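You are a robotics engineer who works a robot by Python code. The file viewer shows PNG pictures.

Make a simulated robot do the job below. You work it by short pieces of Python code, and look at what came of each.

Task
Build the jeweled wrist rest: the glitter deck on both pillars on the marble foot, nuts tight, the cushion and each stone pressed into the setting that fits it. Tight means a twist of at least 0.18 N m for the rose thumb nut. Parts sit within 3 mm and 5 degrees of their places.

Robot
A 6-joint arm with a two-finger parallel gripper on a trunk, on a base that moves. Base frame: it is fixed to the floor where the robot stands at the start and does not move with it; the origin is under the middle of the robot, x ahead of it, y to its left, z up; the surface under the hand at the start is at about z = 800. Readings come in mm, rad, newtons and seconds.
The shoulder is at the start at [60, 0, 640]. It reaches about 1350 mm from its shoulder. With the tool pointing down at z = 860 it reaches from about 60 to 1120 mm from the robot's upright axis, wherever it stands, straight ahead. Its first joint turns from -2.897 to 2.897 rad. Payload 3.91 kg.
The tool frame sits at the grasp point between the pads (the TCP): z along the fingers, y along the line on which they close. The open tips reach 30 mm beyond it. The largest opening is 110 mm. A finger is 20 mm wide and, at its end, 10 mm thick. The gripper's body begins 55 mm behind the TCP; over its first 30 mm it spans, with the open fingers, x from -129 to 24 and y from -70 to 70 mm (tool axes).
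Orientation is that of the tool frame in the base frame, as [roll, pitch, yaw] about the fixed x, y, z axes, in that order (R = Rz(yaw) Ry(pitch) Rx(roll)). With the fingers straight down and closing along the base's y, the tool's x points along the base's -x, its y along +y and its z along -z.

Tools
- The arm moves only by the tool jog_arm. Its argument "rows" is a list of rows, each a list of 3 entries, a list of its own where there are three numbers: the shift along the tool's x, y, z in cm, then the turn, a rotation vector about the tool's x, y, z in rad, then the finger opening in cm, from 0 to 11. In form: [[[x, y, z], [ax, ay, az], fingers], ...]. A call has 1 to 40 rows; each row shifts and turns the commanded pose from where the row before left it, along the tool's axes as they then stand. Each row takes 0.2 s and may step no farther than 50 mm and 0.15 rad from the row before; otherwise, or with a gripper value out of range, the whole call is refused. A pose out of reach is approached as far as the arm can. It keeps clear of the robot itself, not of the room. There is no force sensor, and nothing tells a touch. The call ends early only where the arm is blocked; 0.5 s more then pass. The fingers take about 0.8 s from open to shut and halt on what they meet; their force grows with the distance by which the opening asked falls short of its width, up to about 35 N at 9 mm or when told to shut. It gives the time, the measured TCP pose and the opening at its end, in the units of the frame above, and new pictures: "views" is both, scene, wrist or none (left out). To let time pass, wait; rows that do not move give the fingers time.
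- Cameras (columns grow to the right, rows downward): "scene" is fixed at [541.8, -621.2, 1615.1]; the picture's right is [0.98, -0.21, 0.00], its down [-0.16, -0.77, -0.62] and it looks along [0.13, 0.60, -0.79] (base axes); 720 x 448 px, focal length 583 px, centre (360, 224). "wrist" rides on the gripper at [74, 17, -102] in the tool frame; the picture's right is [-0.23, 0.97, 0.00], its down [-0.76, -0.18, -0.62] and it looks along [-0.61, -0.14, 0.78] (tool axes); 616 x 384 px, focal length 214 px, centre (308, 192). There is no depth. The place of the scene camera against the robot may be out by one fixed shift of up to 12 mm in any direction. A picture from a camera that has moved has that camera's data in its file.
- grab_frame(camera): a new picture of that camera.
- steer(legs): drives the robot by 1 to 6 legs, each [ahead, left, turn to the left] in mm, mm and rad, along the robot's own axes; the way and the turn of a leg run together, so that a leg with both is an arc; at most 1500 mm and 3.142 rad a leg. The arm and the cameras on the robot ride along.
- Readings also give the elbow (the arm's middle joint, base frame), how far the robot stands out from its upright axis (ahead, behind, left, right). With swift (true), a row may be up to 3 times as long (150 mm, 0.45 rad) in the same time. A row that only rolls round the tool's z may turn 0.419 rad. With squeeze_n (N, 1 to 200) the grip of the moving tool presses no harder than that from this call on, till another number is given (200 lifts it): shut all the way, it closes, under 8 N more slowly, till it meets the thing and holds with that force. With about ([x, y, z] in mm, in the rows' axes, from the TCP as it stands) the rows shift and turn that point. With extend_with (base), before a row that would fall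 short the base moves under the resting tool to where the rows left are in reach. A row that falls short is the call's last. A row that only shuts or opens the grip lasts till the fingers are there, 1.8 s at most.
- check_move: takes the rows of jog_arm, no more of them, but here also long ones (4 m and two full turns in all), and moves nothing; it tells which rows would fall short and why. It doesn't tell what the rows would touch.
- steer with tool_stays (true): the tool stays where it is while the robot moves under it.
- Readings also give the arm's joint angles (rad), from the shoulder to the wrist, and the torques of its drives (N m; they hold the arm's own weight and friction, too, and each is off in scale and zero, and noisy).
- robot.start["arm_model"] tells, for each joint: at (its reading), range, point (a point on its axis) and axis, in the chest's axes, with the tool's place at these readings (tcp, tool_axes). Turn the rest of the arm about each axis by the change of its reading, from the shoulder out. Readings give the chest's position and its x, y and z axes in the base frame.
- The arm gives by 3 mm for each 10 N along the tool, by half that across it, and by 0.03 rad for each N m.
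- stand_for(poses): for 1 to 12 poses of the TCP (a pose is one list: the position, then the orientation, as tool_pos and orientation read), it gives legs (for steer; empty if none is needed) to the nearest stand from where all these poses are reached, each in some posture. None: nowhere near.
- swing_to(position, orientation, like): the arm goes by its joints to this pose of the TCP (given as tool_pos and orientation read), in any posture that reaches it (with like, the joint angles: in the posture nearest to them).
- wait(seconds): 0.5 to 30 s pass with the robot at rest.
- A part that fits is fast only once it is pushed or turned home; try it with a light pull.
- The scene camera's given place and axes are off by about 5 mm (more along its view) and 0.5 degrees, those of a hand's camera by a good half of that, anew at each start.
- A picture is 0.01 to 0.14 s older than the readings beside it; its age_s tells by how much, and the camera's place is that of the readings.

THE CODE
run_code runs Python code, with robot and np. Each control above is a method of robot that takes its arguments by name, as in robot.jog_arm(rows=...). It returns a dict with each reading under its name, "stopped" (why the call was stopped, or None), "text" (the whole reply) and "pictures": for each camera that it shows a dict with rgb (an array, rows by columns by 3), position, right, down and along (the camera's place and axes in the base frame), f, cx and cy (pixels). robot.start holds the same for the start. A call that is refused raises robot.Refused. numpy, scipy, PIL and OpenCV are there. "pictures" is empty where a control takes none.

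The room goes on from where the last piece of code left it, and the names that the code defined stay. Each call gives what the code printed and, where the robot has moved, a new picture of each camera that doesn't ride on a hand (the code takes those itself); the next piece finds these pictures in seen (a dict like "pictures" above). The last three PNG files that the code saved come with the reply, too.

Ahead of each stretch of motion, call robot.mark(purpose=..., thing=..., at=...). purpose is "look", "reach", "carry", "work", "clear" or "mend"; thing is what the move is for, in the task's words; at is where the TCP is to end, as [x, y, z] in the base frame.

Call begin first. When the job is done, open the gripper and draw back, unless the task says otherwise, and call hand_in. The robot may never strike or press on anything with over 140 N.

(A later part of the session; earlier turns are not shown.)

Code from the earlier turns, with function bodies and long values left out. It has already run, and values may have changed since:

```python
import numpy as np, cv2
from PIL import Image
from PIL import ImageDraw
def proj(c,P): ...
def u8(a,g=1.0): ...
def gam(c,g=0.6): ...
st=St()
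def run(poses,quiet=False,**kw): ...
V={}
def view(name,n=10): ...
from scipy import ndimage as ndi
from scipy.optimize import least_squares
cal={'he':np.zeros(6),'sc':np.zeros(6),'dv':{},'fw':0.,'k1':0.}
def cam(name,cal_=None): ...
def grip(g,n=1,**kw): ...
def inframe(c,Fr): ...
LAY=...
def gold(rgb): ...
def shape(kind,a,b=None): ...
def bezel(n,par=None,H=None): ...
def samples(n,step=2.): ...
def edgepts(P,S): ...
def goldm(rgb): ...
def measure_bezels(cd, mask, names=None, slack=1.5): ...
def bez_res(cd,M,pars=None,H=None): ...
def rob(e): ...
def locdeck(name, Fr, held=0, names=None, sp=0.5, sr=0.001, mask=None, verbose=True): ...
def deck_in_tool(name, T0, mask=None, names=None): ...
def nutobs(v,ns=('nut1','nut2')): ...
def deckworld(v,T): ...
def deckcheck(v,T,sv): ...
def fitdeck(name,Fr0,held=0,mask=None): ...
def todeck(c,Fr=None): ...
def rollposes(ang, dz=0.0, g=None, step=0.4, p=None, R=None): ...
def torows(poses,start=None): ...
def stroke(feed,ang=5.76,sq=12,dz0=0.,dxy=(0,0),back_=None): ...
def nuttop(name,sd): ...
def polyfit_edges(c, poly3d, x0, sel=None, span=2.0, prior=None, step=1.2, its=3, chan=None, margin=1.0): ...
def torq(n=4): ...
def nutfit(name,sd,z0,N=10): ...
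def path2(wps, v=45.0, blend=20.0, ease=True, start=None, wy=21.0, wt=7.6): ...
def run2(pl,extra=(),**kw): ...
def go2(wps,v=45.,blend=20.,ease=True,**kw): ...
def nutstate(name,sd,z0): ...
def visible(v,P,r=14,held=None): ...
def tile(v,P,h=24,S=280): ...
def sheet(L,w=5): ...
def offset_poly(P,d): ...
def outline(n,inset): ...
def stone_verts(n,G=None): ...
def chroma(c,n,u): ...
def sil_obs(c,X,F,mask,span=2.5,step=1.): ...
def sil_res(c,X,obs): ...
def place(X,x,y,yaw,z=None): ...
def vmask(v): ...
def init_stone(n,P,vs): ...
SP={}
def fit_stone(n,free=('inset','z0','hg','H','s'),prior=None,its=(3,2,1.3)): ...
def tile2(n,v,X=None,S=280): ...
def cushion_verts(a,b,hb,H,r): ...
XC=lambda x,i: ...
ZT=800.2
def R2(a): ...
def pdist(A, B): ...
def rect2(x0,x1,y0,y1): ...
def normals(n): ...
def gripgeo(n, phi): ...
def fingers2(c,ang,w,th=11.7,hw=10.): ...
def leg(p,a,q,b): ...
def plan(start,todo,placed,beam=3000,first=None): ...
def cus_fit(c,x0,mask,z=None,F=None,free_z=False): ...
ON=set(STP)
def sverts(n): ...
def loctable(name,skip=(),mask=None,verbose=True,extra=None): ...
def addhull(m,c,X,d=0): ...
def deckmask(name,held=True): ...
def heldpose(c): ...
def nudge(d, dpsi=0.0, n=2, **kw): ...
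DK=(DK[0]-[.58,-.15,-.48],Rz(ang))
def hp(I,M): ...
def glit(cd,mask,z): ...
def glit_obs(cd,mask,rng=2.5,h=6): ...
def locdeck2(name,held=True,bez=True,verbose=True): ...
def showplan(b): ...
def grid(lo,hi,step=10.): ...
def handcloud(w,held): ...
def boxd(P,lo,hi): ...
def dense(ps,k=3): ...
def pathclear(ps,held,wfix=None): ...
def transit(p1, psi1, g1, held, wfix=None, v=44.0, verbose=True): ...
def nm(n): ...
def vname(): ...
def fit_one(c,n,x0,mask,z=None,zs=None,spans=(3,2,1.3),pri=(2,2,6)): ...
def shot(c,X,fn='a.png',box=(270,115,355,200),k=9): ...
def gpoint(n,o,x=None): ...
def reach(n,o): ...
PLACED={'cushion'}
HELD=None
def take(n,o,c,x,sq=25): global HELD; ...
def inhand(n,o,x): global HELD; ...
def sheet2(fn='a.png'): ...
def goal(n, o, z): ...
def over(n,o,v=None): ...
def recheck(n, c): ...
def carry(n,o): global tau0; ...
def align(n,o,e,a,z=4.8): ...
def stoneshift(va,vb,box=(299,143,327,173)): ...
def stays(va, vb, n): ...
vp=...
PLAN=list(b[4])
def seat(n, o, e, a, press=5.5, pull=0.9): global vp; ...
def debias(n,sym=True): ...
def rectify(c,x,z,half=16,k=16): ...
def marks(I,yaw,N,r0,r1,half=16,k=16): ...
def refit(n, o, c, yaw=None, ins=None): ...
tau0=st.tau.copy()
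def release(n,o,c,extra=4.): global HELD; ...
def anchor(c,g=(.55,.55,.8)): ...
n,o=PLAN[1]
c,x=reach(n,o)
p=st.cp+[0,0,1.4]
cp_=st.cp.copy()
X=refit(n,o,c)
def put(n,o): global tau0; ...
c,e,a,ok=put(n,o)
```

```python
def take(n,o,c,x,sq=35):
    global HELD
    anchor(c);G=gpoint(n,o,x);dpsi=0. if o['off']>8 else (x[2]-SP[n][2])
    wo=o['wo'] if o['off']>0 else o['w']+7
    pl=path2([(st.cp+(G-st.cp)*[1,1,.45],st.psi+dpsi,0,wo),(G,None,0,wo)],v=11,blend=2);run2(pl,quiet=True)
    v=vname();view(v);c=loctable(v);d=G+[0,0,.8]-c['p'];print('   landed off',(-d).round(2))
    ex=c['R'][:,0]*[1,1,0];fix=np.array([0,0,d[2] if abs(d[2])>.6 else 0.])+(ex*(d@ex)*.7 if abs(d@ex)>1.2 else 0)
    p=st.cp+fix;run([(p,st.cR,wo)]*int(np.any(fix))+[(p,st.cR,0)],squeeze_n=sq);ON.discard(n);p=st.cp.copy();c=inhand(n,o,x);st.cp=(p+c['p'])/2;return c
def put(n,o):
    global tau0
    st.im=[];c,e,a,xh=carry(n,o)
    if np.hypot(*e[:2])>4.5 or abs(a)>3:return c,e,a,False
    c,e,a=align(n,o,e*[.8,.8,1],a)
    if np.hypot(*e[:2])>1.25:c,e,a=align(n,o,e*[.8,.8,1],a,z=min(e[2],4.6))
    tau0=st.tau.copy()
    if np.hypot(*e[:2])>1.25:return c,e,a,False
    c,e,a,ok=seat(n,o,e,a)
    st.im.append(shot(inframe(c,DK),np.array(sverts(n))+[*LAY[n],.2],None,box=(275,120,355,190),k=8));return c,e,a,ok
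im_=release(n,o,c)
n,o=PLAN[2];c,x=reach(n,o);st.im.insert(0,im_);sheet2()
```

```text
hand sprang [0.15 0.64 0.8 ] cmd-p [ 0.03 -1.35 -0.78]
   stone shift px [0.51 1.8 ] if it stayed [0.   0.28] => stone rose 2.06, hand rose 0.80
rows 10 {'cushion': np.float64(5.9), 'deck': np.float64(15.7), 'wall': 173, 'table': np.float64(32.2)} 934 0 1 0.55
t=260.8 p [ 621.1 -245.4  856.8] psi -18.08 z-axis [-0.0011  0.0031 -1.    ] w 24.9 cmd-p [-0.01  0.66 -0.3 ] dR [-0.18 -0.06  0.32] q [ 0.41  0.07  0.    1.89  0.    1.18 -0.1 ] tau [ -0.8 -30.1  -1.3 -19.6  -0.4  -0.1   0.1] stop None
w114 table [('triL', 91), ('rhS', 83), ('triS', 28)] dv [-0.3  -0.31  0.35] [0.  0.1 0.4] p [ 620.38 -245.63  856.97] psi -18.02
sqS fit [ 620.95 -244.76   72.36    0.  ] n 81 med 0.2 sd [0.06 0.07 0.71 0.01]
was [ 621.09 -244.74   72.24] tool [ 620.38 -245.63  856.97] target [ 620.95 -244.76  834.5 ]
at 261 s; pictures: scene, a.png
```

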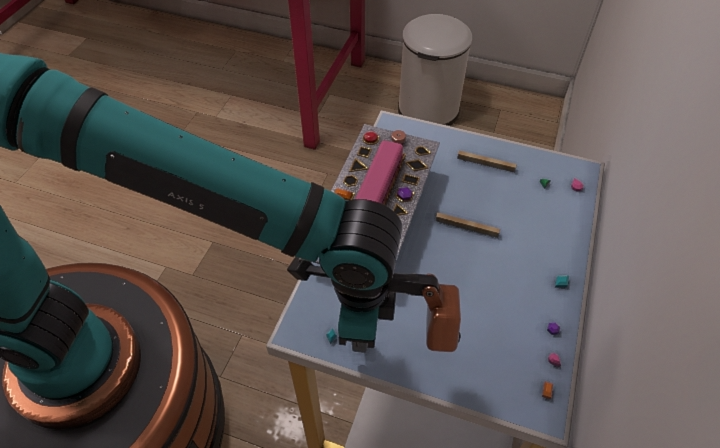

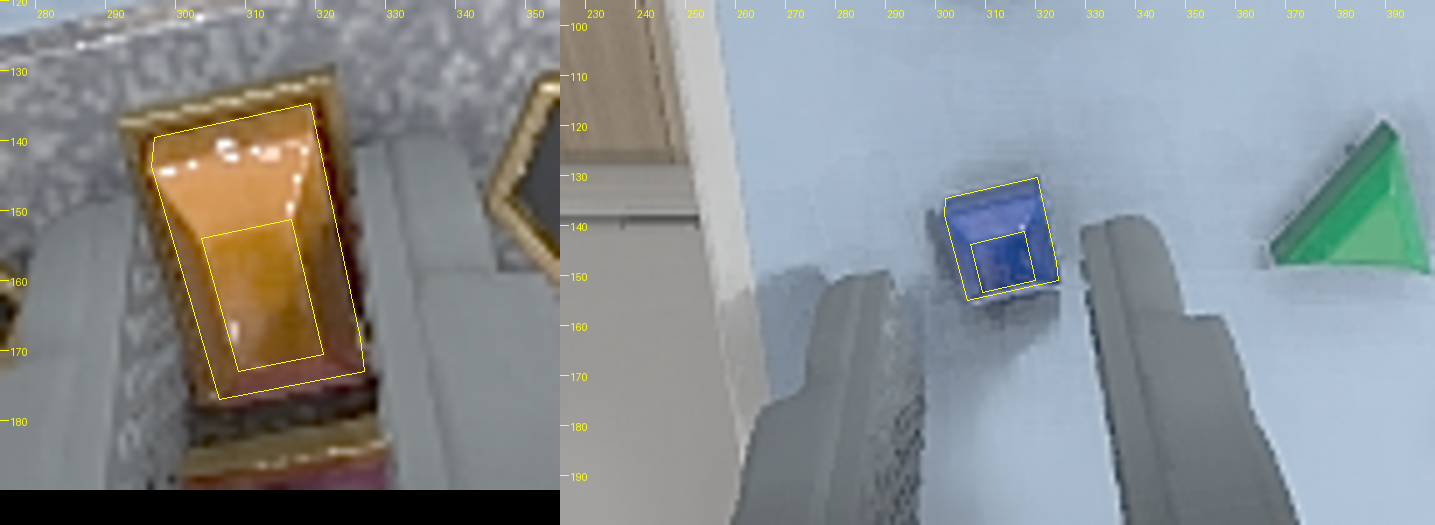

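```python
def rectcmp(n,vs,z=7.5,half=19,k=14,fn='a.png'):
    st.im=[]
    for v in vs:
        I=rectify(inframe(cam(v),DK),LAY[n],z,half,k);lo,hi=np.percentile(I,[.5,99.7]);im=Image.fromarray(u8(np.clip((I-lo)/(hi-lo),0,1)**.7*255));d=ImageDraw.Draw(im)
        P=np.array(sverts(n));m=len(P)//3;U=(P[m:2*m,:2]*[1,-1]+half)*k
        for u in U:d.ellipse([u[0]-2,u[1]-2,u[0]+2,u[1]+2],fill='cyan')
        d.line([tuple(u) for u in np.vstack([U,U[:1]])],fill='cyan');d.text((4,4),v,fill='yellow');st.im.append(im)
    sheet2(fn)
rectcmp('rectL',['w111','w112','w113']);rectcmp('roundL',['w102','w103','w104'],fn='b.png');rectcmp('hexL',['w94','w95','w96'],fn='c.png')
```

```text
at 261 s; pictures: a.png, b.png, c.png
```

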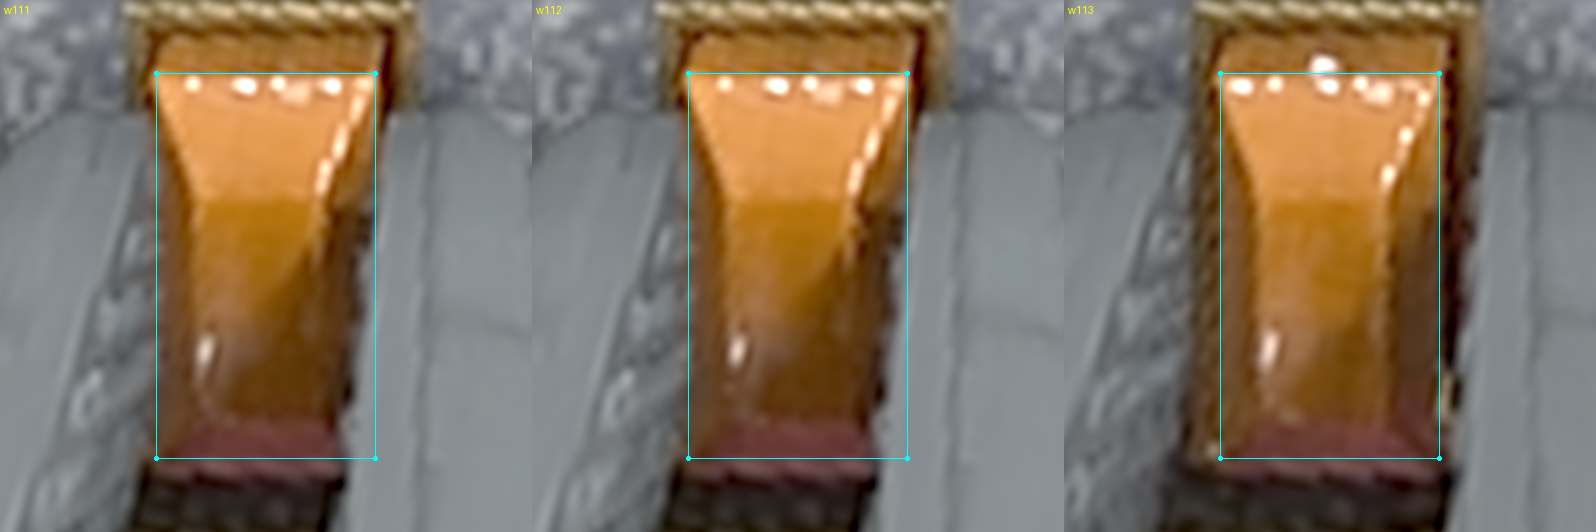

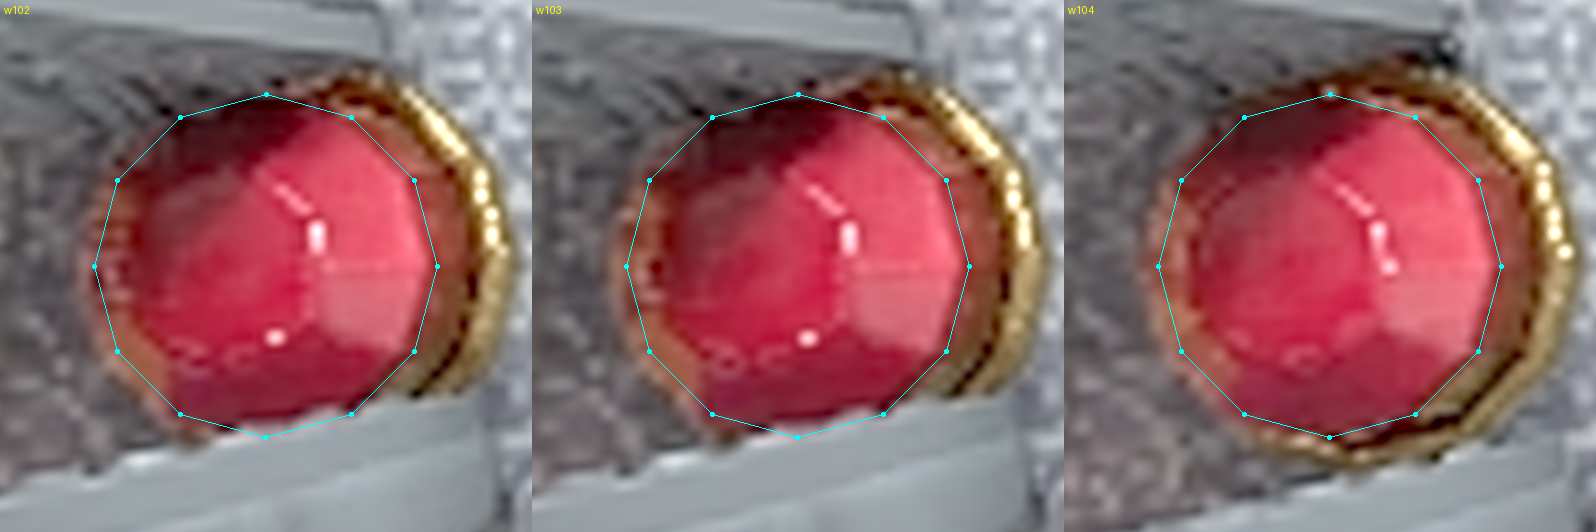

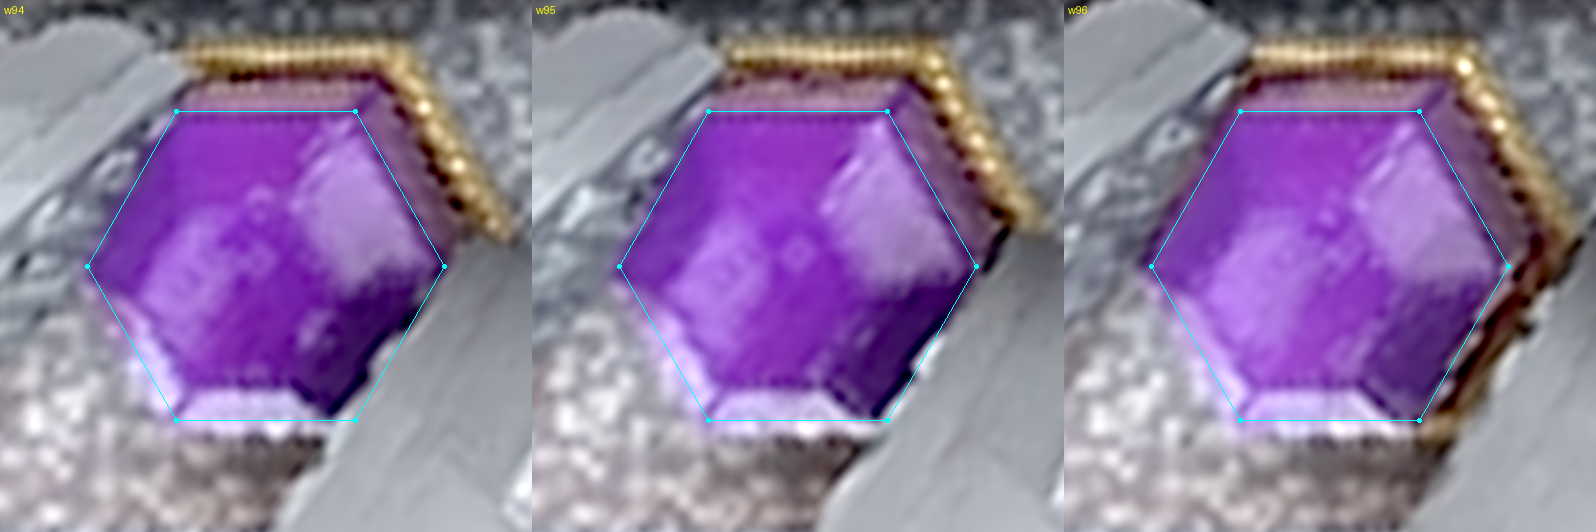

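```python
def release(n,o,c,extra=4.):
    global HELD
    robot.mark(purpose='clear',thing=nm(n),at=[float(a) for a in c['p']+[0,0,25]])
    va='w%d'%st.k;grip(max(o['w'],st.w+.8)+extra,quiet=True);v=vname();view(v);c2=locdeck2(v,verbose=False)
    print('   hand sprang',(todeck(c2)[0]-todeck(c)[0]).round(2),'cmd-p',(st.cp-c2['p']).round(2))
    PLACED.add(n);HELD=None;st.cp=st.cp+(c2['p']-st.cp)*.5;rectcmp(n,[vp,va,v],z=8.3,k=11,fn='b.png');LOG[n]=(vp,va,v)
LOG={'sqL':('w62','w64','w64'),'hexL':('w94','w95','w96'),'roundL':('w102','w103','w104'),'rectL':('w111','w112','w113')}
st.im=[];c=take(n,o,c,x);X=refit(n,o,c);st.im=[st.im[-1],shot(c,X,None)];sheet2()
```

```text
w115 table [('triL', 103), ('rhS', 93)] dv [ 0.14 -0.61  0.35] [ 0.   0.1 -0.3] p [ 621.21 -244.62  834.03] psi -18.09
   landed off [ 0.26  0.14 -1.27]
t=262.8 p [ 621.  -243.4  834.2] psi -17.62 z-axis [-0.0049  0.0043 -1.    ] w 14.4 cmd-p [-0.05 -1.36  1.57] dR [-0.25 -0.28 -0.02] q [ 0.41  0.08  0.    1.92  0.    1.14 -0.11] tau [ -1.1 -30.5  -1.3 -20.5  -0.3   0.    0.2] stop None
w116 table [('triL', 102), ('rhS', 95)] dv [ 0.16 -0.9   0.5 ] [-0.   0.  -0.3] p [ 621.41 -244.24  835.37] psi -17.59
sqS fit [ 621.4  -244.14   73.08   -0.  ] n 46 med 0.13 sd [0.44 1.44 0.8  0.01]
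   expected [ 621.17 -244.07   72.41]
   in hand [-1.200e-01 -1.000e-02  3.517e+01] expected [ 1.200e-01 -2.000e-02  3.517e+01] dyaw 0.67 width 14.4 of 15.1
sqS fit [ 621.39 -244.14   72.42   -0.  ] n 45 med 0.11 sd [0.46 1.43 0.05 0.01]
[-1.100e-01 -1.000e-02  3.517e+01]
at 263 s; pictures: scene, a.png
```

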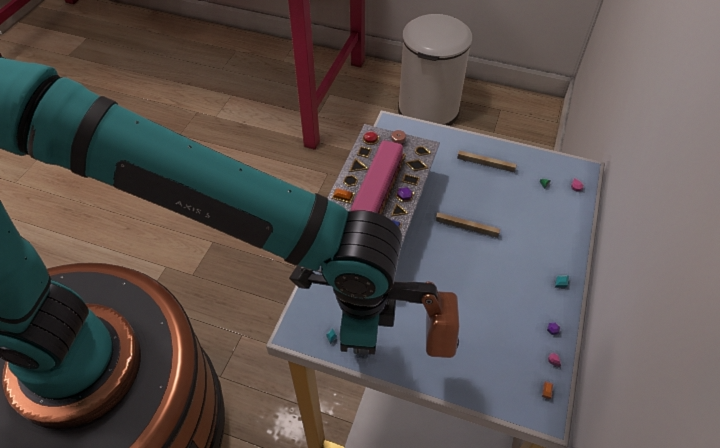

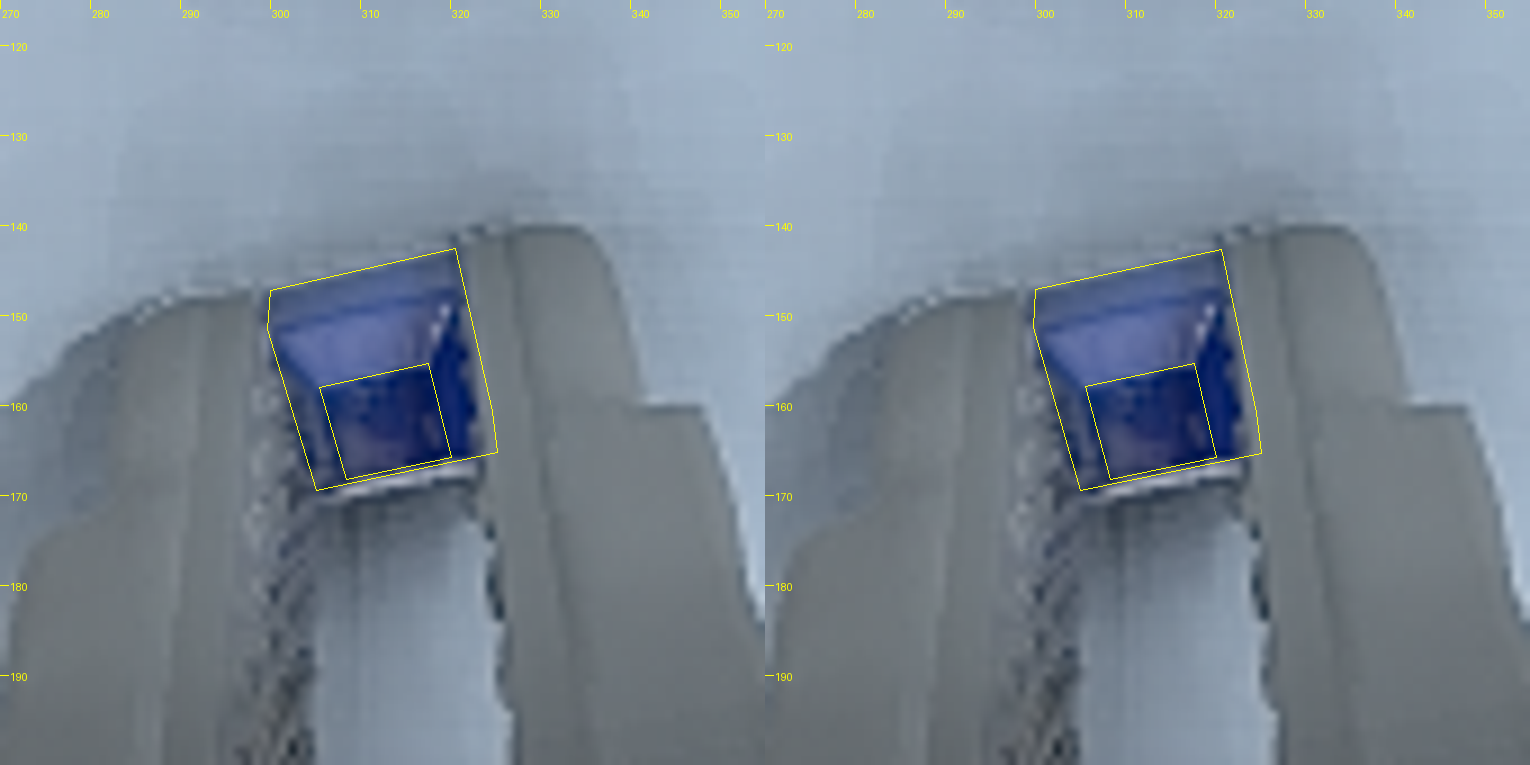

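```python
debias(n);HELD['o'][0]-=.3;c,e,a,ok=put(n,o);sheet2()
```

```text
rows 14 {'cushion': np.float64(7.8), 'deck': np.float64(15.3), 'wall': 173, 'table': np.float64(19.0)} 944 0 1 0.8
t=266.2 p [697.7  87.1 906.5] psi 58.59 z-axis [-0.     -0.0012 -1.    ] w 14.4 cmd-p [-0.27 -0.38 -0.07] dR [ 0.07 -0.    0.23] q [-0.14  0.1   0.    1.76 -0.    1.28 -0.89] tau [ -0.3 -32.8  -1.4 -21.   -0.2  -0.1   0.2] stop None
w117 bez 123 0.33 glit 63 0.08 dv [ 0.88 -0.01  0.58] [-0.1 -1.3  0.1] tool in deck [72.41 47.15 43.72]
   stone-setting [ 0.45 -0.96  8.55] yaw -0.20 lean [-0.004   0.0056] dtau [0. 0. 0. 0. 0. 0. 0.]
sqS fit [ 0.   -0.7   0.01  0.  ] n 41 med 0.31 sd [1.5  0.07 0.97 0.01]
t=267.1 p [697.9  87.4 902.2] psi 58.59 z-axis [-0.     -0.0012 -1.    ] w 14.4 cmd-p [-1.31 -0.59  0.48] dR [ 0.07 -0.    0.23] q [-0.14  0.1   0.    1.77 -0.    1.27 -0.88] tau [ -0.9 -32.6  -1.4 -20.8  -0.2   0.    0.2] stop None
w118 bez 123 0.34 glit 61 0.07 dv [ 0.42 -0.5   0.39] [-0.5 -0.9 -0.7] tool in deck [71.91 48.11 39.29]
   stone-setting [-0.06  0.02  4.12] yaw -0.23 lean [-0.0038  0.0053] dtau [-0.6  0.2  0.   0.2 -0.   0.1  0.1]
t=268.2 p [696.5  87.8 898.6] psi 58.59 z-axis [ 0.0017 -0.0022 -1.    ] w 14.4 cmd-p [ 0.12 -0.96 -5.54] dR [0.13 0.1  0.23] q [-0.14  0.1   0.    1.78 -0.    1.26 -0.88] tau [ -2.  -22.7  -0.3 -11.9  -0.   -0.1   0.1] stop None
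w119 bez 118 0.36 glit 57 0.08 dv [ 0.6  -0.81 -0.31] [-0.4  0.  -1.9] tool in deck [72.06 48.09 34.78]
   stone-setting [ 0.11 -0.07 -0.39] yaw -0.28 lean [-0.0041  0.0072] dtau [-1.1  9.9  1.1  9.   0.2 -0.1 -0.1]
t=269.2 p [696.6  87.8 898.6] psi 58.53 z-axis [ 1.0e-04 -4.8e-03 -1.0e+00] w 14.4 cmd-p [ 0.02 -0.96  0.86] dR [0.27 0.01 0.29] q [-0.14  0.1   0.    1.78 -0.    1.26 -0.88] tau [ -3.  -33.8  -0.  -21.4   0.3  -0.    0.1] stop None
w120 bez 118 0.36 glit 56 0.08 dv [ 0.61 -0.2   0.35] [ 0.2 -0.4 -0.3] tool in deck [72.15 48.04 34.7 ]
   stone-setting [ 0.09 -0.11 -0.47] yaw -0.30 lean [-0.001   0.0068] dtau [-2.1 -1.2  1.3 -0.6  0.6 -0.  -0.2]
HOLDS [-0.02 -0.03 -0.07]
at 269 s; pictures: scene, a.png
```

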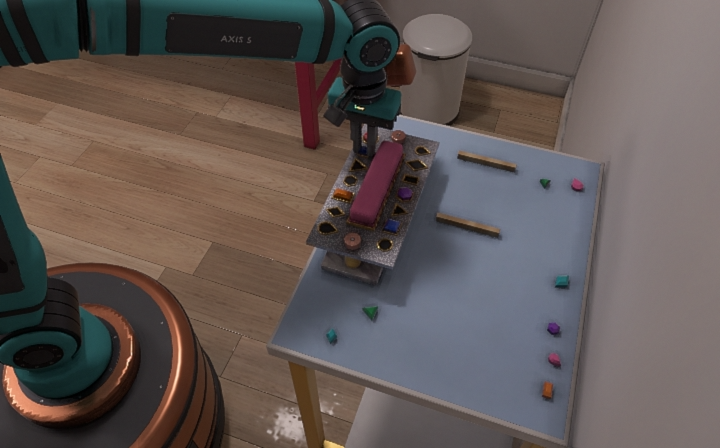

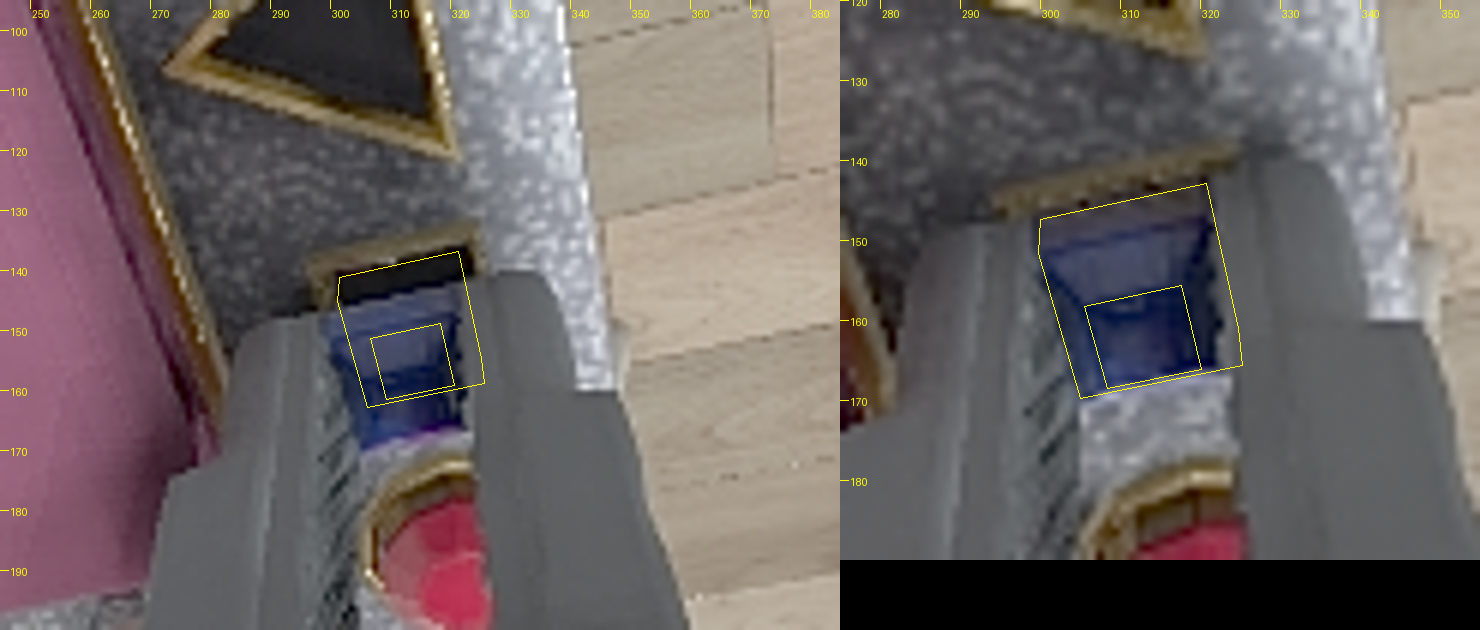

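```python
release(n,o,c,extra=3.2)
n,o=PLAN[3];c,x=reach(n,o);sheet2()
```

```text
hand sprang [1.05 0.12 0.27] cmd-p [-1.33 -1.03  0.73]
rows 8 {'cushion': np.float64(5.4), 'deck': np.float64(6.3), 'wall': 315, 'table': np.float64(33.1)} 944 0 1 0.55
t=273.0 p [788.3 167.3 855. ] psi 72.46 z-axis [ 0.     -0.0052 -1.    ] w 28.5 cmd-p [-1.36  2.31  1.5 ] dR [0.3  0.   0.25] q [-0.23  0.28  0.    1.62 -0.    1.24 -1.03] tau [ -0.6 -44.6  -1.1 -20.6  -0.3  -0.1   0.2] stop None
roundS fit [786.62 169.16  -7.21   0.  ] n 58 med 0.2 sd [0.08 0.08 2.88 0.01]
was [786.94 169.61  -2.3 ] tool [787.42 167.08 855.35] target [786.62 169.16 834.5 ]
at 273 s; pictures: scene, b.png, a.png
```

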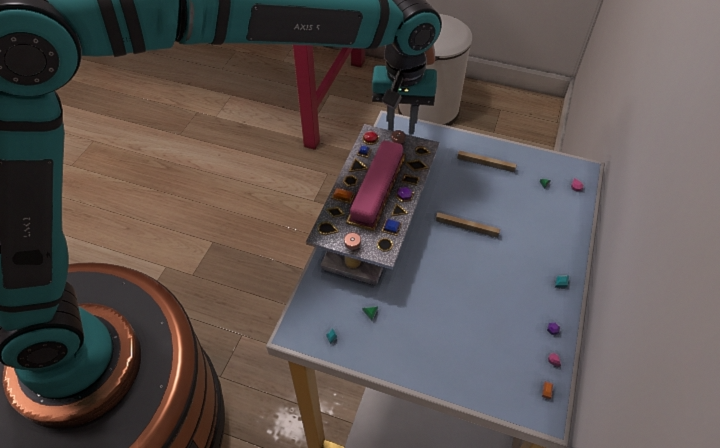

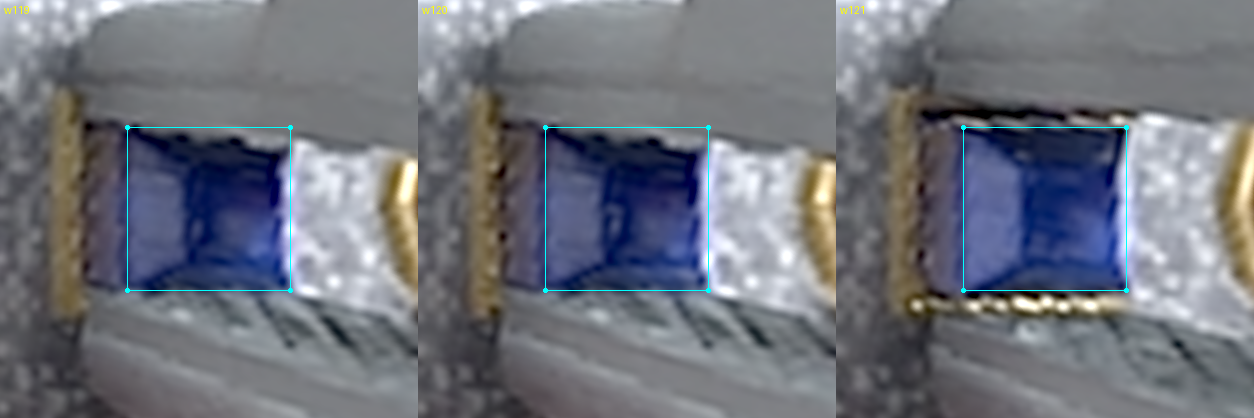

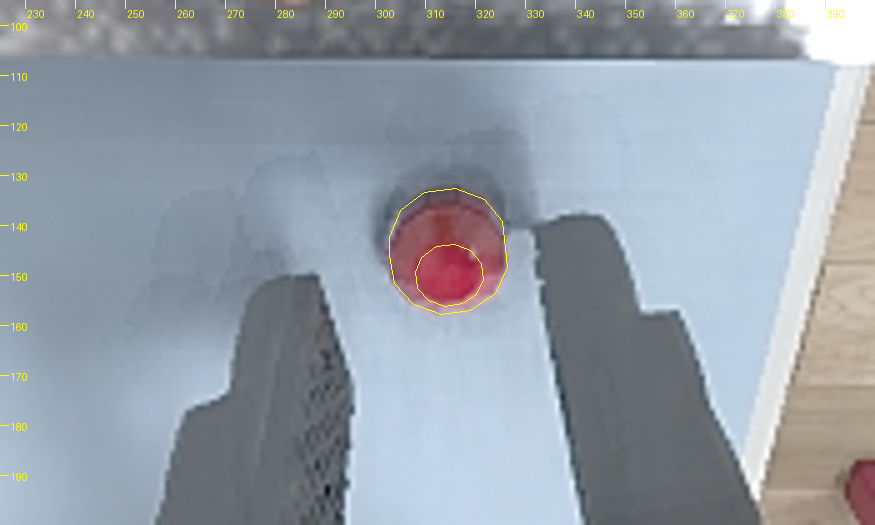

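```python
st.im=[marks(rectify(c,x[:2],ZT+8.3,13,22),yw,12,9.8,12,13,22) for yw in(-7.2,)]
I=rectify(c,x[:2],ZT+8.3,13,22);g=I[...,1];lo,hi=np.percentile(g[150:420,150:420],[5,90]);st.im.append(marks(np.repeat(np.clip(g,lo,hi)[...,None],3,2),-2.3,12,9.8,12,13,22));sheet2()
```

```text
at 273 s; pictures: a.png
```

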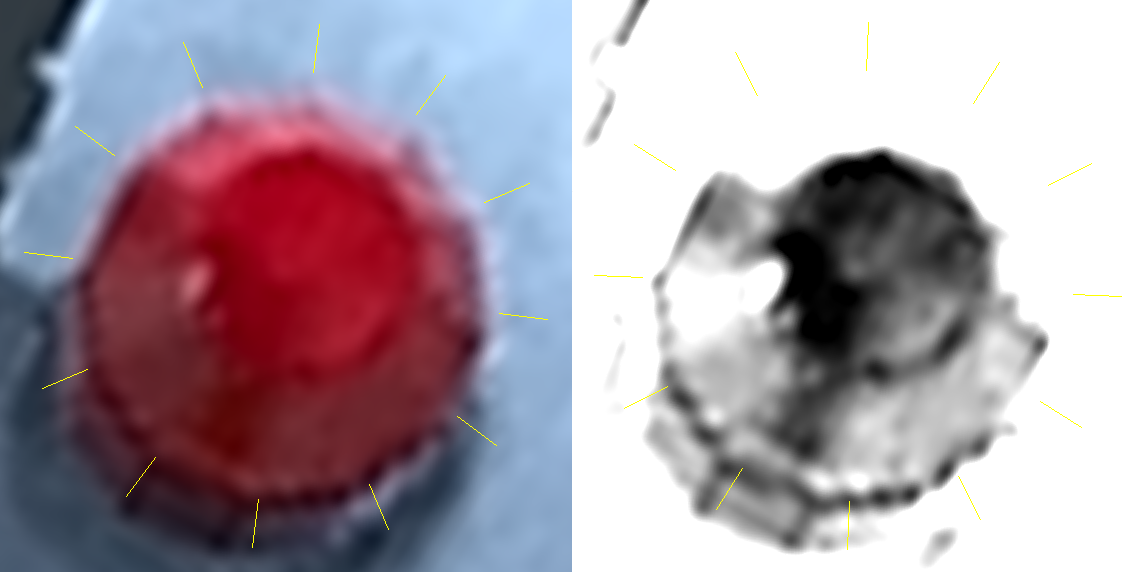

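```python
x[2]=-9.7;st.im=[];c=take(n,o,c,x);X=refit(n,o,c);y=c['p']+c['R']@HELD['o'];yw=np.degrees(np.arctan2(*(c['R']@HELD['B'])[[1,0],0]))
st.im=[shot(c,X,None),marks(rectify(c,y[:2],ZT+8.3,13,22),yw,12,9.8,12,13,22)];sheet2()
```

```text
landed off [-0.48 -0.33 -0.55]
t=274.8 p [786.4 169.9 833.9] psi 65.29 z-axis [-2.8e-03  2.0e-04 -1.0e+00] w 17.2 cmd-p [ 0.22 -0.74  0.6 ] dR [-0.01 -0.16  0.01] q [-0.23  0.29  0.    1.65  0.    1.21 -0.91] tau [ -0.8 -44.2   0.  -20.1  -0.4  -0.    0.1] stop None
roundS fit [785.58 169.46  -9.54   0.  ] n 41 med 0.11 sd [0.1  0.09 2.27 0.01]
   expected [786.03 169.43  -9.72]
   in hand [-0.6   0.41 34.1 ] expected [-7.60e-01 -1.00e-02  3.41e+01] dyaw 0.18 width 17.2 of 18.3
roundS fit [785.58 169.46  -9.72   0.  ] n 41 med 0.12 sd [0.1  0.09 0.05 0.01]
[-0.6   0.41 34.1 ]
at 275 s; pictures: scene, a.png
```

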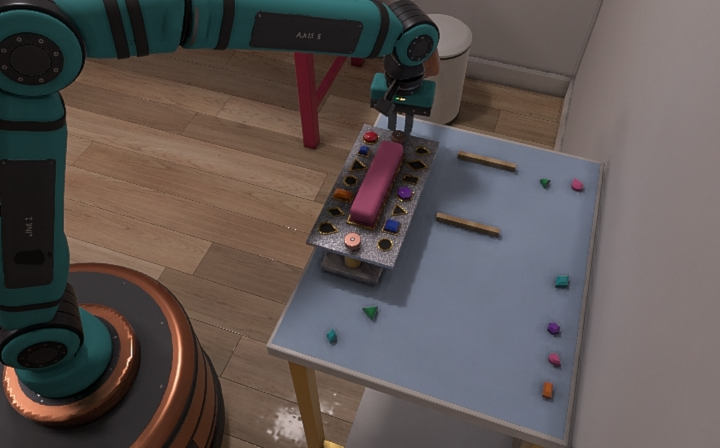

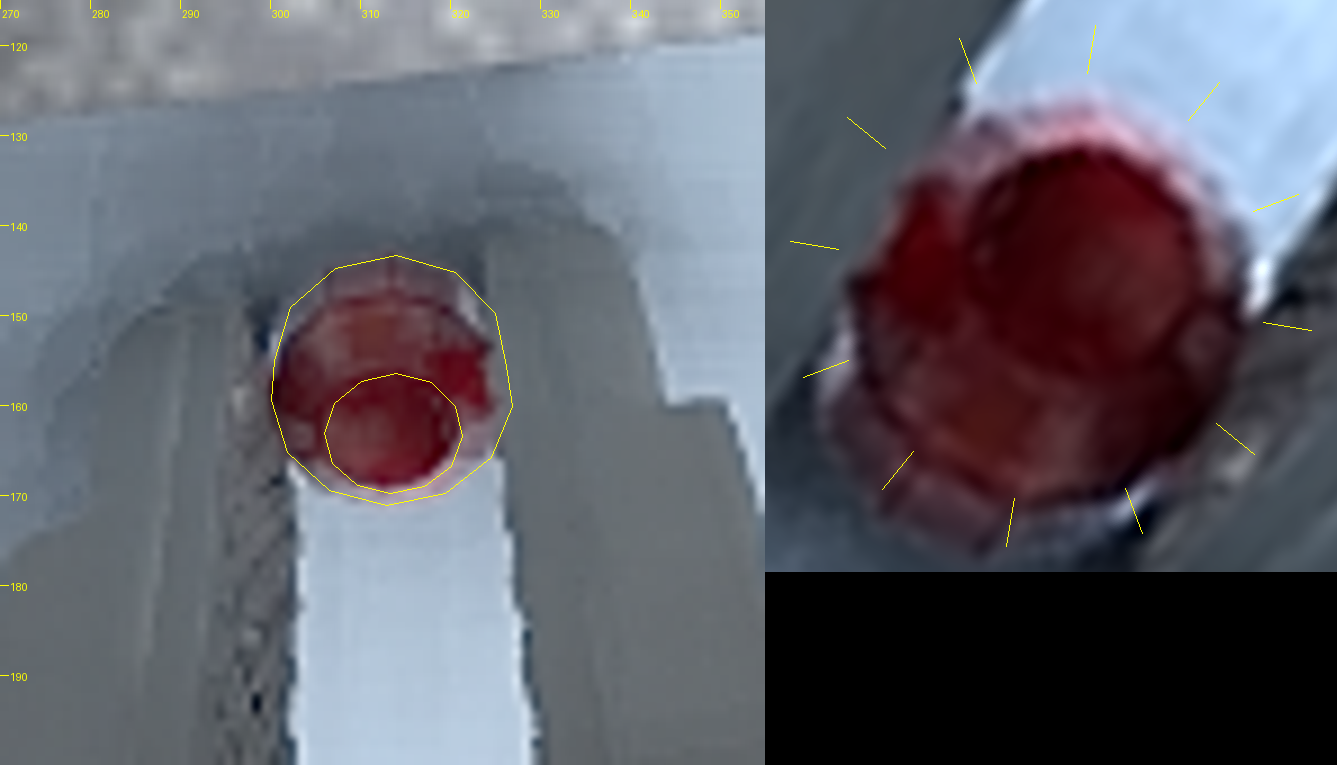

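```python
v='w%d'%st.k;H_=HELD;HELD=None
for v_ in ['w%d'%(st.k-2),'w%d'%(st.k-1),v]:
    c_=locdeck2(v_);print(c_['p'].round(2))
HELD=H_
Image.fromarray(u8(gam(c_,.7)['rgb'])).resize((1232,768)).save('b.png')
```

```text
w122 bez 10 1.33 glit 32 0.19 dv [ 0.34 -0.19  0.54] [-0.3 -0.1 -2. ] tool in deck [187.29  12.23  -7.88]
[787.76 166.89 855.89]
w123 bez 12 2.4 glit 4 0.11 dv [ 0.03 -0.19  0.04] [ 0.1  0.1 -0.6] tool in deck [187.96  14.5  -28.97]
[786.16 168.64 834.79]
w124 bez 12 2.1 glit 4 0.04 dv [ 0.05 -0.13 -0.  ] [ 0.1  0.  -0.6] tool in deck [187.75  14.77 -29.47]
[785.83 168.6  834.29]
at 275 s; pictures: b.png
```

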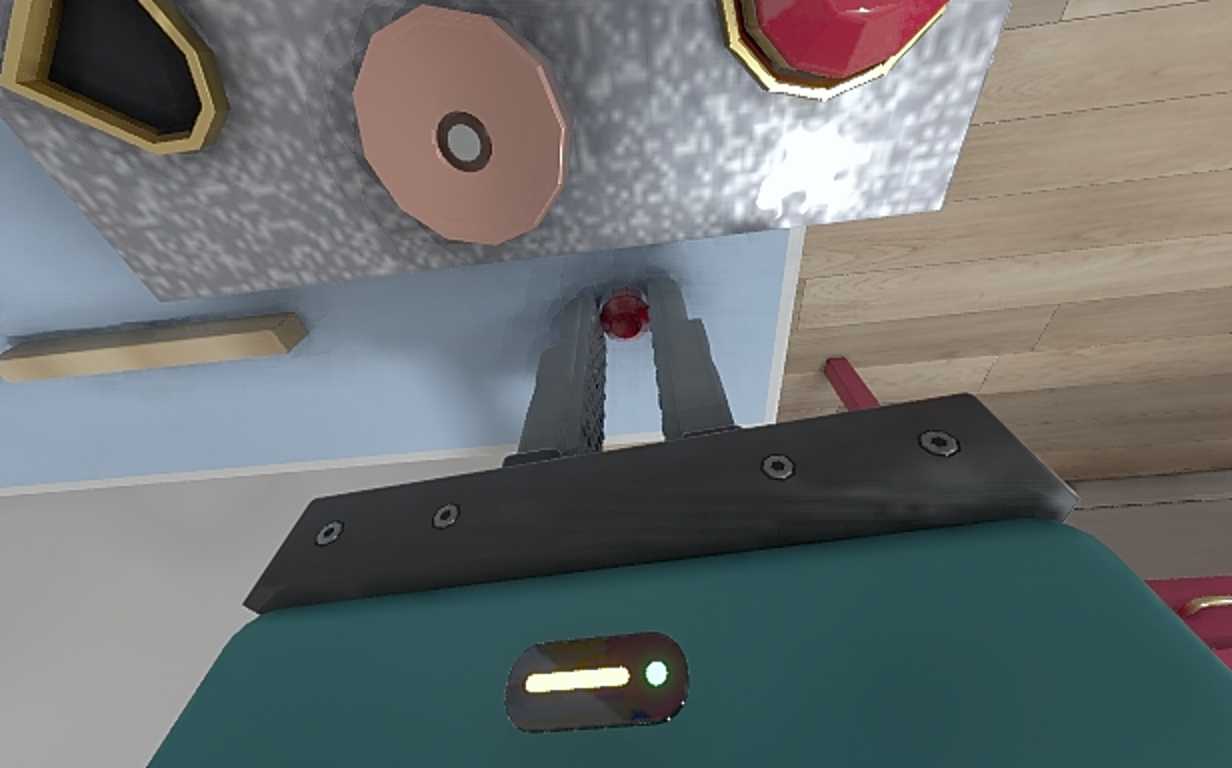

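```python
def plane_align(va,vb,U0,U1,V0,V1,excl):
    g=np.stack(np.meshgrid(np.arange(U0,U1,.5),np.arange(V0,V1,.5)),-1);P=np.concatenate([g,np.zeros(g.shape[:2]+(1,))],-1).reshape(-1,3)
    ca=inframe(cam(va),DK);ok=excl(P)
    def hp_(v,s):
        I=V[v]['rgb'].mean(2).astype(np.float32);L=np.log(I+10);return ndi.gaussian_filter(L,s)-ndi.gaussian_filter(L,s*3+3)
    x=np.zeros(6)
    def cb(x):
        K=dict(cal);K['dv']={vb:x};return inframe(cam(vb,K),DK)
    for s in (3,2,1):
        Ua=proj(ca,P);Ub=proj(cb(x),P);k=ok&(Ua>6).all(1)&(Ub>8).all(1)&(Ua[:,0]<610)&(Ub[:,0]<608)
        A=ndi.map_coordinates(hp_(va,s*.77),(Ua[k]-.5).T[::-1],order=1);Bm=hp_(vb,s)
        f=least_squares(lambda x:np.r_[(ndi.map_coordinates(Bm,(proj(cb(x),P[k])-.5).T[::-1],order=1)-A)/.03*.2,x[:3]/.7,x[3:]/.0013],x,x_scale=[1,1,1,.002,.002,.002],loss='soft_l1',diff_step=None);x=f.x
        print(s,k.sum(),x[:3].round(2),(x[3:]*1e3).round(1),np.corrcoef(ndi.map_coordinates(Bm,(proj(cb(x),P[k])-.5).T[::-1],order=1),A)[0,1].round(2))
    cal['dv'][vb]=x;return cam(vb)
ex_=lambda P:(np.hypot(P[:,0]-127,P[:,1]+2)>24)&~((P[:,0]<126)&(abs(abs(P[:,1])-48)<22))&~((P[:,1]>30)&(P[:,1]<60)&(P[:,0]>125))
c_=plane_align('w122',v,100,141,-69,69,ex_);print(c_['p'].round(2))
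```

```text
3 4381 [ 0.09 -0.47  0.27] [-1.3  0.   1.1] 0.4
2 4395 [ 0.15 -0.5   0.28] [-4.3  0.6 -0.3] 0.6
1 4391 [ 0.17 -0.52  0.28] [-5.2  1.7 -1.2] 0.83
[785.94 168.21 834.58]
at 275 s; pictures: none, as the robot has not moved
```

```python
HELD['o'][2]=34.35;HELD['o'][0]-=.13;debias(n);HELD['o'][1]=.1;c,e,a,ok=put(n,o);sheet2()
```

```text
rows 13 {'cushion': np.float64(10.9), 'deck': np.float64(14.7), 'wall': 259, 'table': np.float64(75.3)} 944 0 1 1.0
t=278.6 p [ 686.  -117.7  905.2] psi 73.89 z-axis [-0.      0.0021 -1.    ] w 17.2 cmd-p [0.43 0.37 0.41] dR [-0.12 -0.   -0.06] q [ 0.19  0.09  0.    1.78  0.    1.28 -1.48] tau [ -1.8 -31.7   0.  -20.6  -0.1   0.    0.2] stop None
w125 bez 62 0.17 glit 48 0.04 dv [0.71 0.08 0.7 ] [ 0.3  1.3 -1.2] tool in deck [-108.91  -48.8    42.49]
   stone-setting [-0.48 -0.5   8.14] yaw -0.00 lean [-0.0034 -0.0012] dtau [0. 0. 0. 0. 0. 0. 0.]
roundS fit [-0.29  0.27 -0.2   0.  ] n 40 med 0.34 sd [0.13 0.09 1.8  0.01]
t=279.3 p [ 684.4 -115.   904.3] psi 73.89 z-axis [-0.      0.0021 -1.    ] w 17.2 cmd-p [ 1.89 -1.79 -2.03] dR [-0.12 -0.   -0.06] q [ 0.18  0.08  0.    1.78  0.    1.27 -1.47] tau [ -0.8 -31.5   0.2 -20.1  -0.2   0.    0.1] stop None
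w126 bez 60 0.2 glit 50 0.04 dv [ 0.78 -0.47 -0.05] [ 0.2  0.9 -0.8] tool in deck [-107.71  -47.03   41.  ]
   stone-setting [0.69 1.26 6.65] yaw -0.00 lean [-0.0028 -0.0009] dtau [ 1.   0.2  0.2  0.5 -0.1  0.  -0.1]
t=280.1 p [ 686.1 -116.8  901.8] psi 73.89 z-axis [-0.      0.0021 -1.    ] w 17.2 cmd-p [ 0.77 -0.99 -1.58] dR [-0.12 -0.   -0.06] q [ 0.18  0.09  0.    1.78  0.    1.27 -1.47] tau [ -1.6 -32.8  -1.2 -20.6  -0.2   0.    0. ] stop None
w127 bez 53 0.16 glit 46 0.04 dv [ 1.31 -0.16  0.18] [ 0.2  0.9 -0.6] tool in deck [-108.1   -47.93   38.48]
   stone-setting [0.3  0.37 4.13] yaw -0.01 lean [-0.0029 -0.0009] dtau [ 0.3 -1.2 -1.2 -0.  -0.1  0.  -0.1]
t=280.9 p [ 686.  -116.5  897.9] psi 73.89 z-axis [ 1.5e-03 -4.0e-04 -1.0e+00] w 17.2 cmd-p [ 0.99 -1.65 -3.31] dR [ 0.03  0.09 -0.06] q [ 0.18  0.09  0.    1.79  0.    1.26 -1.47] tau [ -1.1 -27.5  -0.9 -16.5  -0.2   0.1  -0.1] stop None
w128 bez 45 0.2 glit 48 0.05 dv [ 0.69 -0.77  0.54] [ 0.1  0.9 -0.3] tool in deck [-108.61  -48.13   35.06]
   stone-setting [-0.22  0.09  0.71] yaw -0.00 lean [-0.0024  0.0013] dtau [ 0.4  5.3  0.2  4.   0.   0.1 -0.1]
t=281.5 p [ 686.  -116.5  897.9] psi 73.89 z-axis [ 1.5e-03 -4.0e-04 -1.0e+00] w 17.2 cmd-p [ 0.99 -1.65 -7.31] dR [ 0.03  0.09 -0.06] q [ 0.18  0.09  0.    1.79  0.    1.26 -1.47] tau [ -0.1 -22.   -1.  -12.5  -0.5  -0.1   0.2] stop None
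w129 bez 43 0.23 glit 48 0.05 dv [ 0.67 -0.74  0.5 ] [ 0.2  0.8 -0.3] tool in deck [-108.62  -48.13   35.04]
   stone-setting [-0.22  0.09  0.69] yaw 0.00 lean [-0.0028  0.0014] dtau [ 1.5 10.9  0.1  8.  -0.3 -0.1  0.2]
t=282.4 p [ 686.  -116.5  897.8] psi 73.89 z-axis [-6.e-04  2.e-04 -1.e+00] w 17.2 cmd-p [ 0.99 -1.65 -0.81] dR [-0.01 -0.03 -0.06] q [ 0.18  0.09  0.    1.79  0.    1.26 -1.47] tau [ -0.5 -30.2  -1.5 -19.   -0.5  -0.2   0.2] stop None
w130 bez 45 0.14 glit 48 0.04 dv [ 0.51 -0.76  0.69] [ 0.5  1.  -0.7] tool in deck [-108.55  -48.21   35.01]
   stone-setting [-0.21  0.08  0.66] yaw -0.01 lean [-0.0011 -0.001 ] dtau [ 1.   2.7 -0.4  1.6 -0.3 -0.2  0.2]
HOLDS [ 0.01 -0.   -0.02]
at 282 s; pictures: scene, a.png
```

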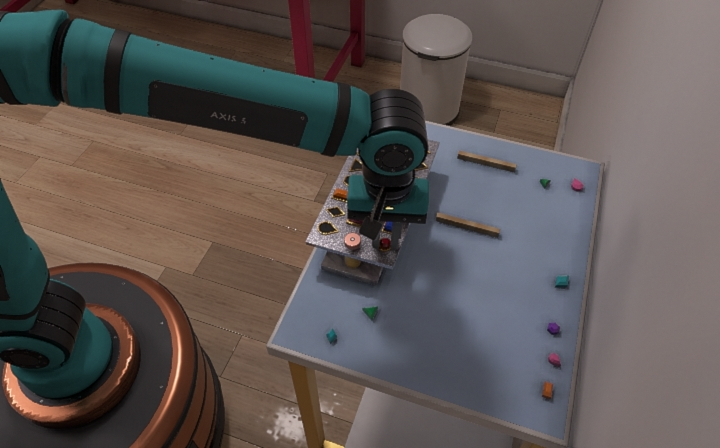

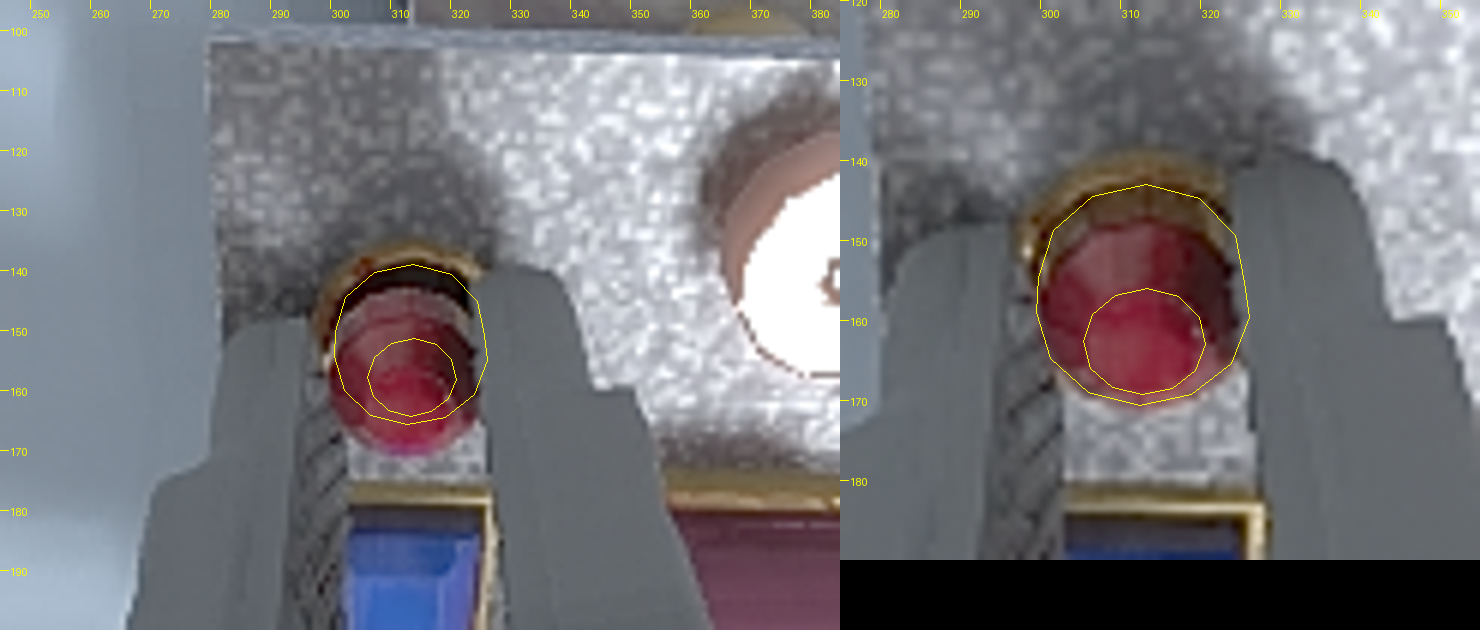

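```python
e0=e.copy();nudge([0,0,1.5],n=2);c,e,a=over(n,o);print((e-e0).round(2))
```

```text
t=282.9 p [ 686.  -116.5  897.8] psi 73.89 z-axis [-1.5e-03  4.0e-04 -1.0e+00] w 17.2 cmd-p [ 0.99 -1.65  0.69] dR [-0.03 -0.09 -0.06] q [ 0.18  0.09  0.    1.79  0.    1.26 -1.47] tau [  0.1 -32.9  -0.7 -20.6  -0.4   0.1   0.2] stop None
w131 bez 45 0.16 glit 48 0.04 dv [ 0.54 -0.72  0.66] [ 0.4  0.9 -0.6] tool in deck [-108.55  -48.22   34.97]
   stone-setting [-0.22  0.09  0.63] yaw 0.00 lean [-0.0009 -0.0015] dtau [ 1.7 -0.   0.5 -0.1 -0.2  0.   0.1]
[-0.01  0.01 -0.04]
at 283 s; pictures: scene
```

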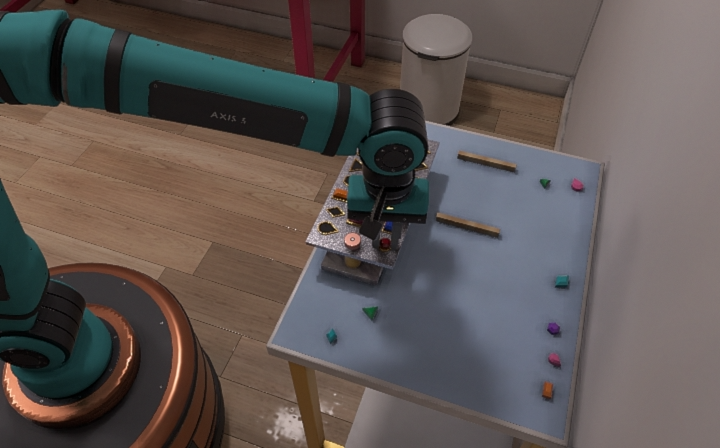

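```python
nudge([0,0,.6],n=1);c,e,a=over(n,o);print((e-e0).round(2))
if np.linalg.norm(e-e0)<.25:release(n,o,c)
```

```text
t=283.2 p [ 686.  -116.5  897.8] psi 73.89 z-axis [-6.e-04  2.e-04 -1.e+00] w 17.2 cmd-p [ 0.99 -1.65  1.29] dR [-0.01 -0.03 -0.06] q [ 0.18  0.09  0.    1.79  0.    1.26 -1.47] tau [ -0.4 -33.6   0.1 -20.5  -0.4  -0.    0.1] stop None
w132 bez 45 0.16 glit 48 0.05 dv [ 0.5  -0.74  0.67] [ 0.5  1.  -0.7] tool in deck [-108.57  -48.21   35.  ]
   stone-setting [-0.23  0.09  0.65] yaw 0.00 lean [-0.0012 -0.0011] dtau [ 1.2 -0.7  1.2  0.  -0.2 -0.1  0.1]
[-0.02  0.01 -0.01]
   hand sprang [-0.33 -0.69  1.24] cmd-p [ 0.25  0.03 -0.91]
at 284 s; pictures: scene, b.png
```

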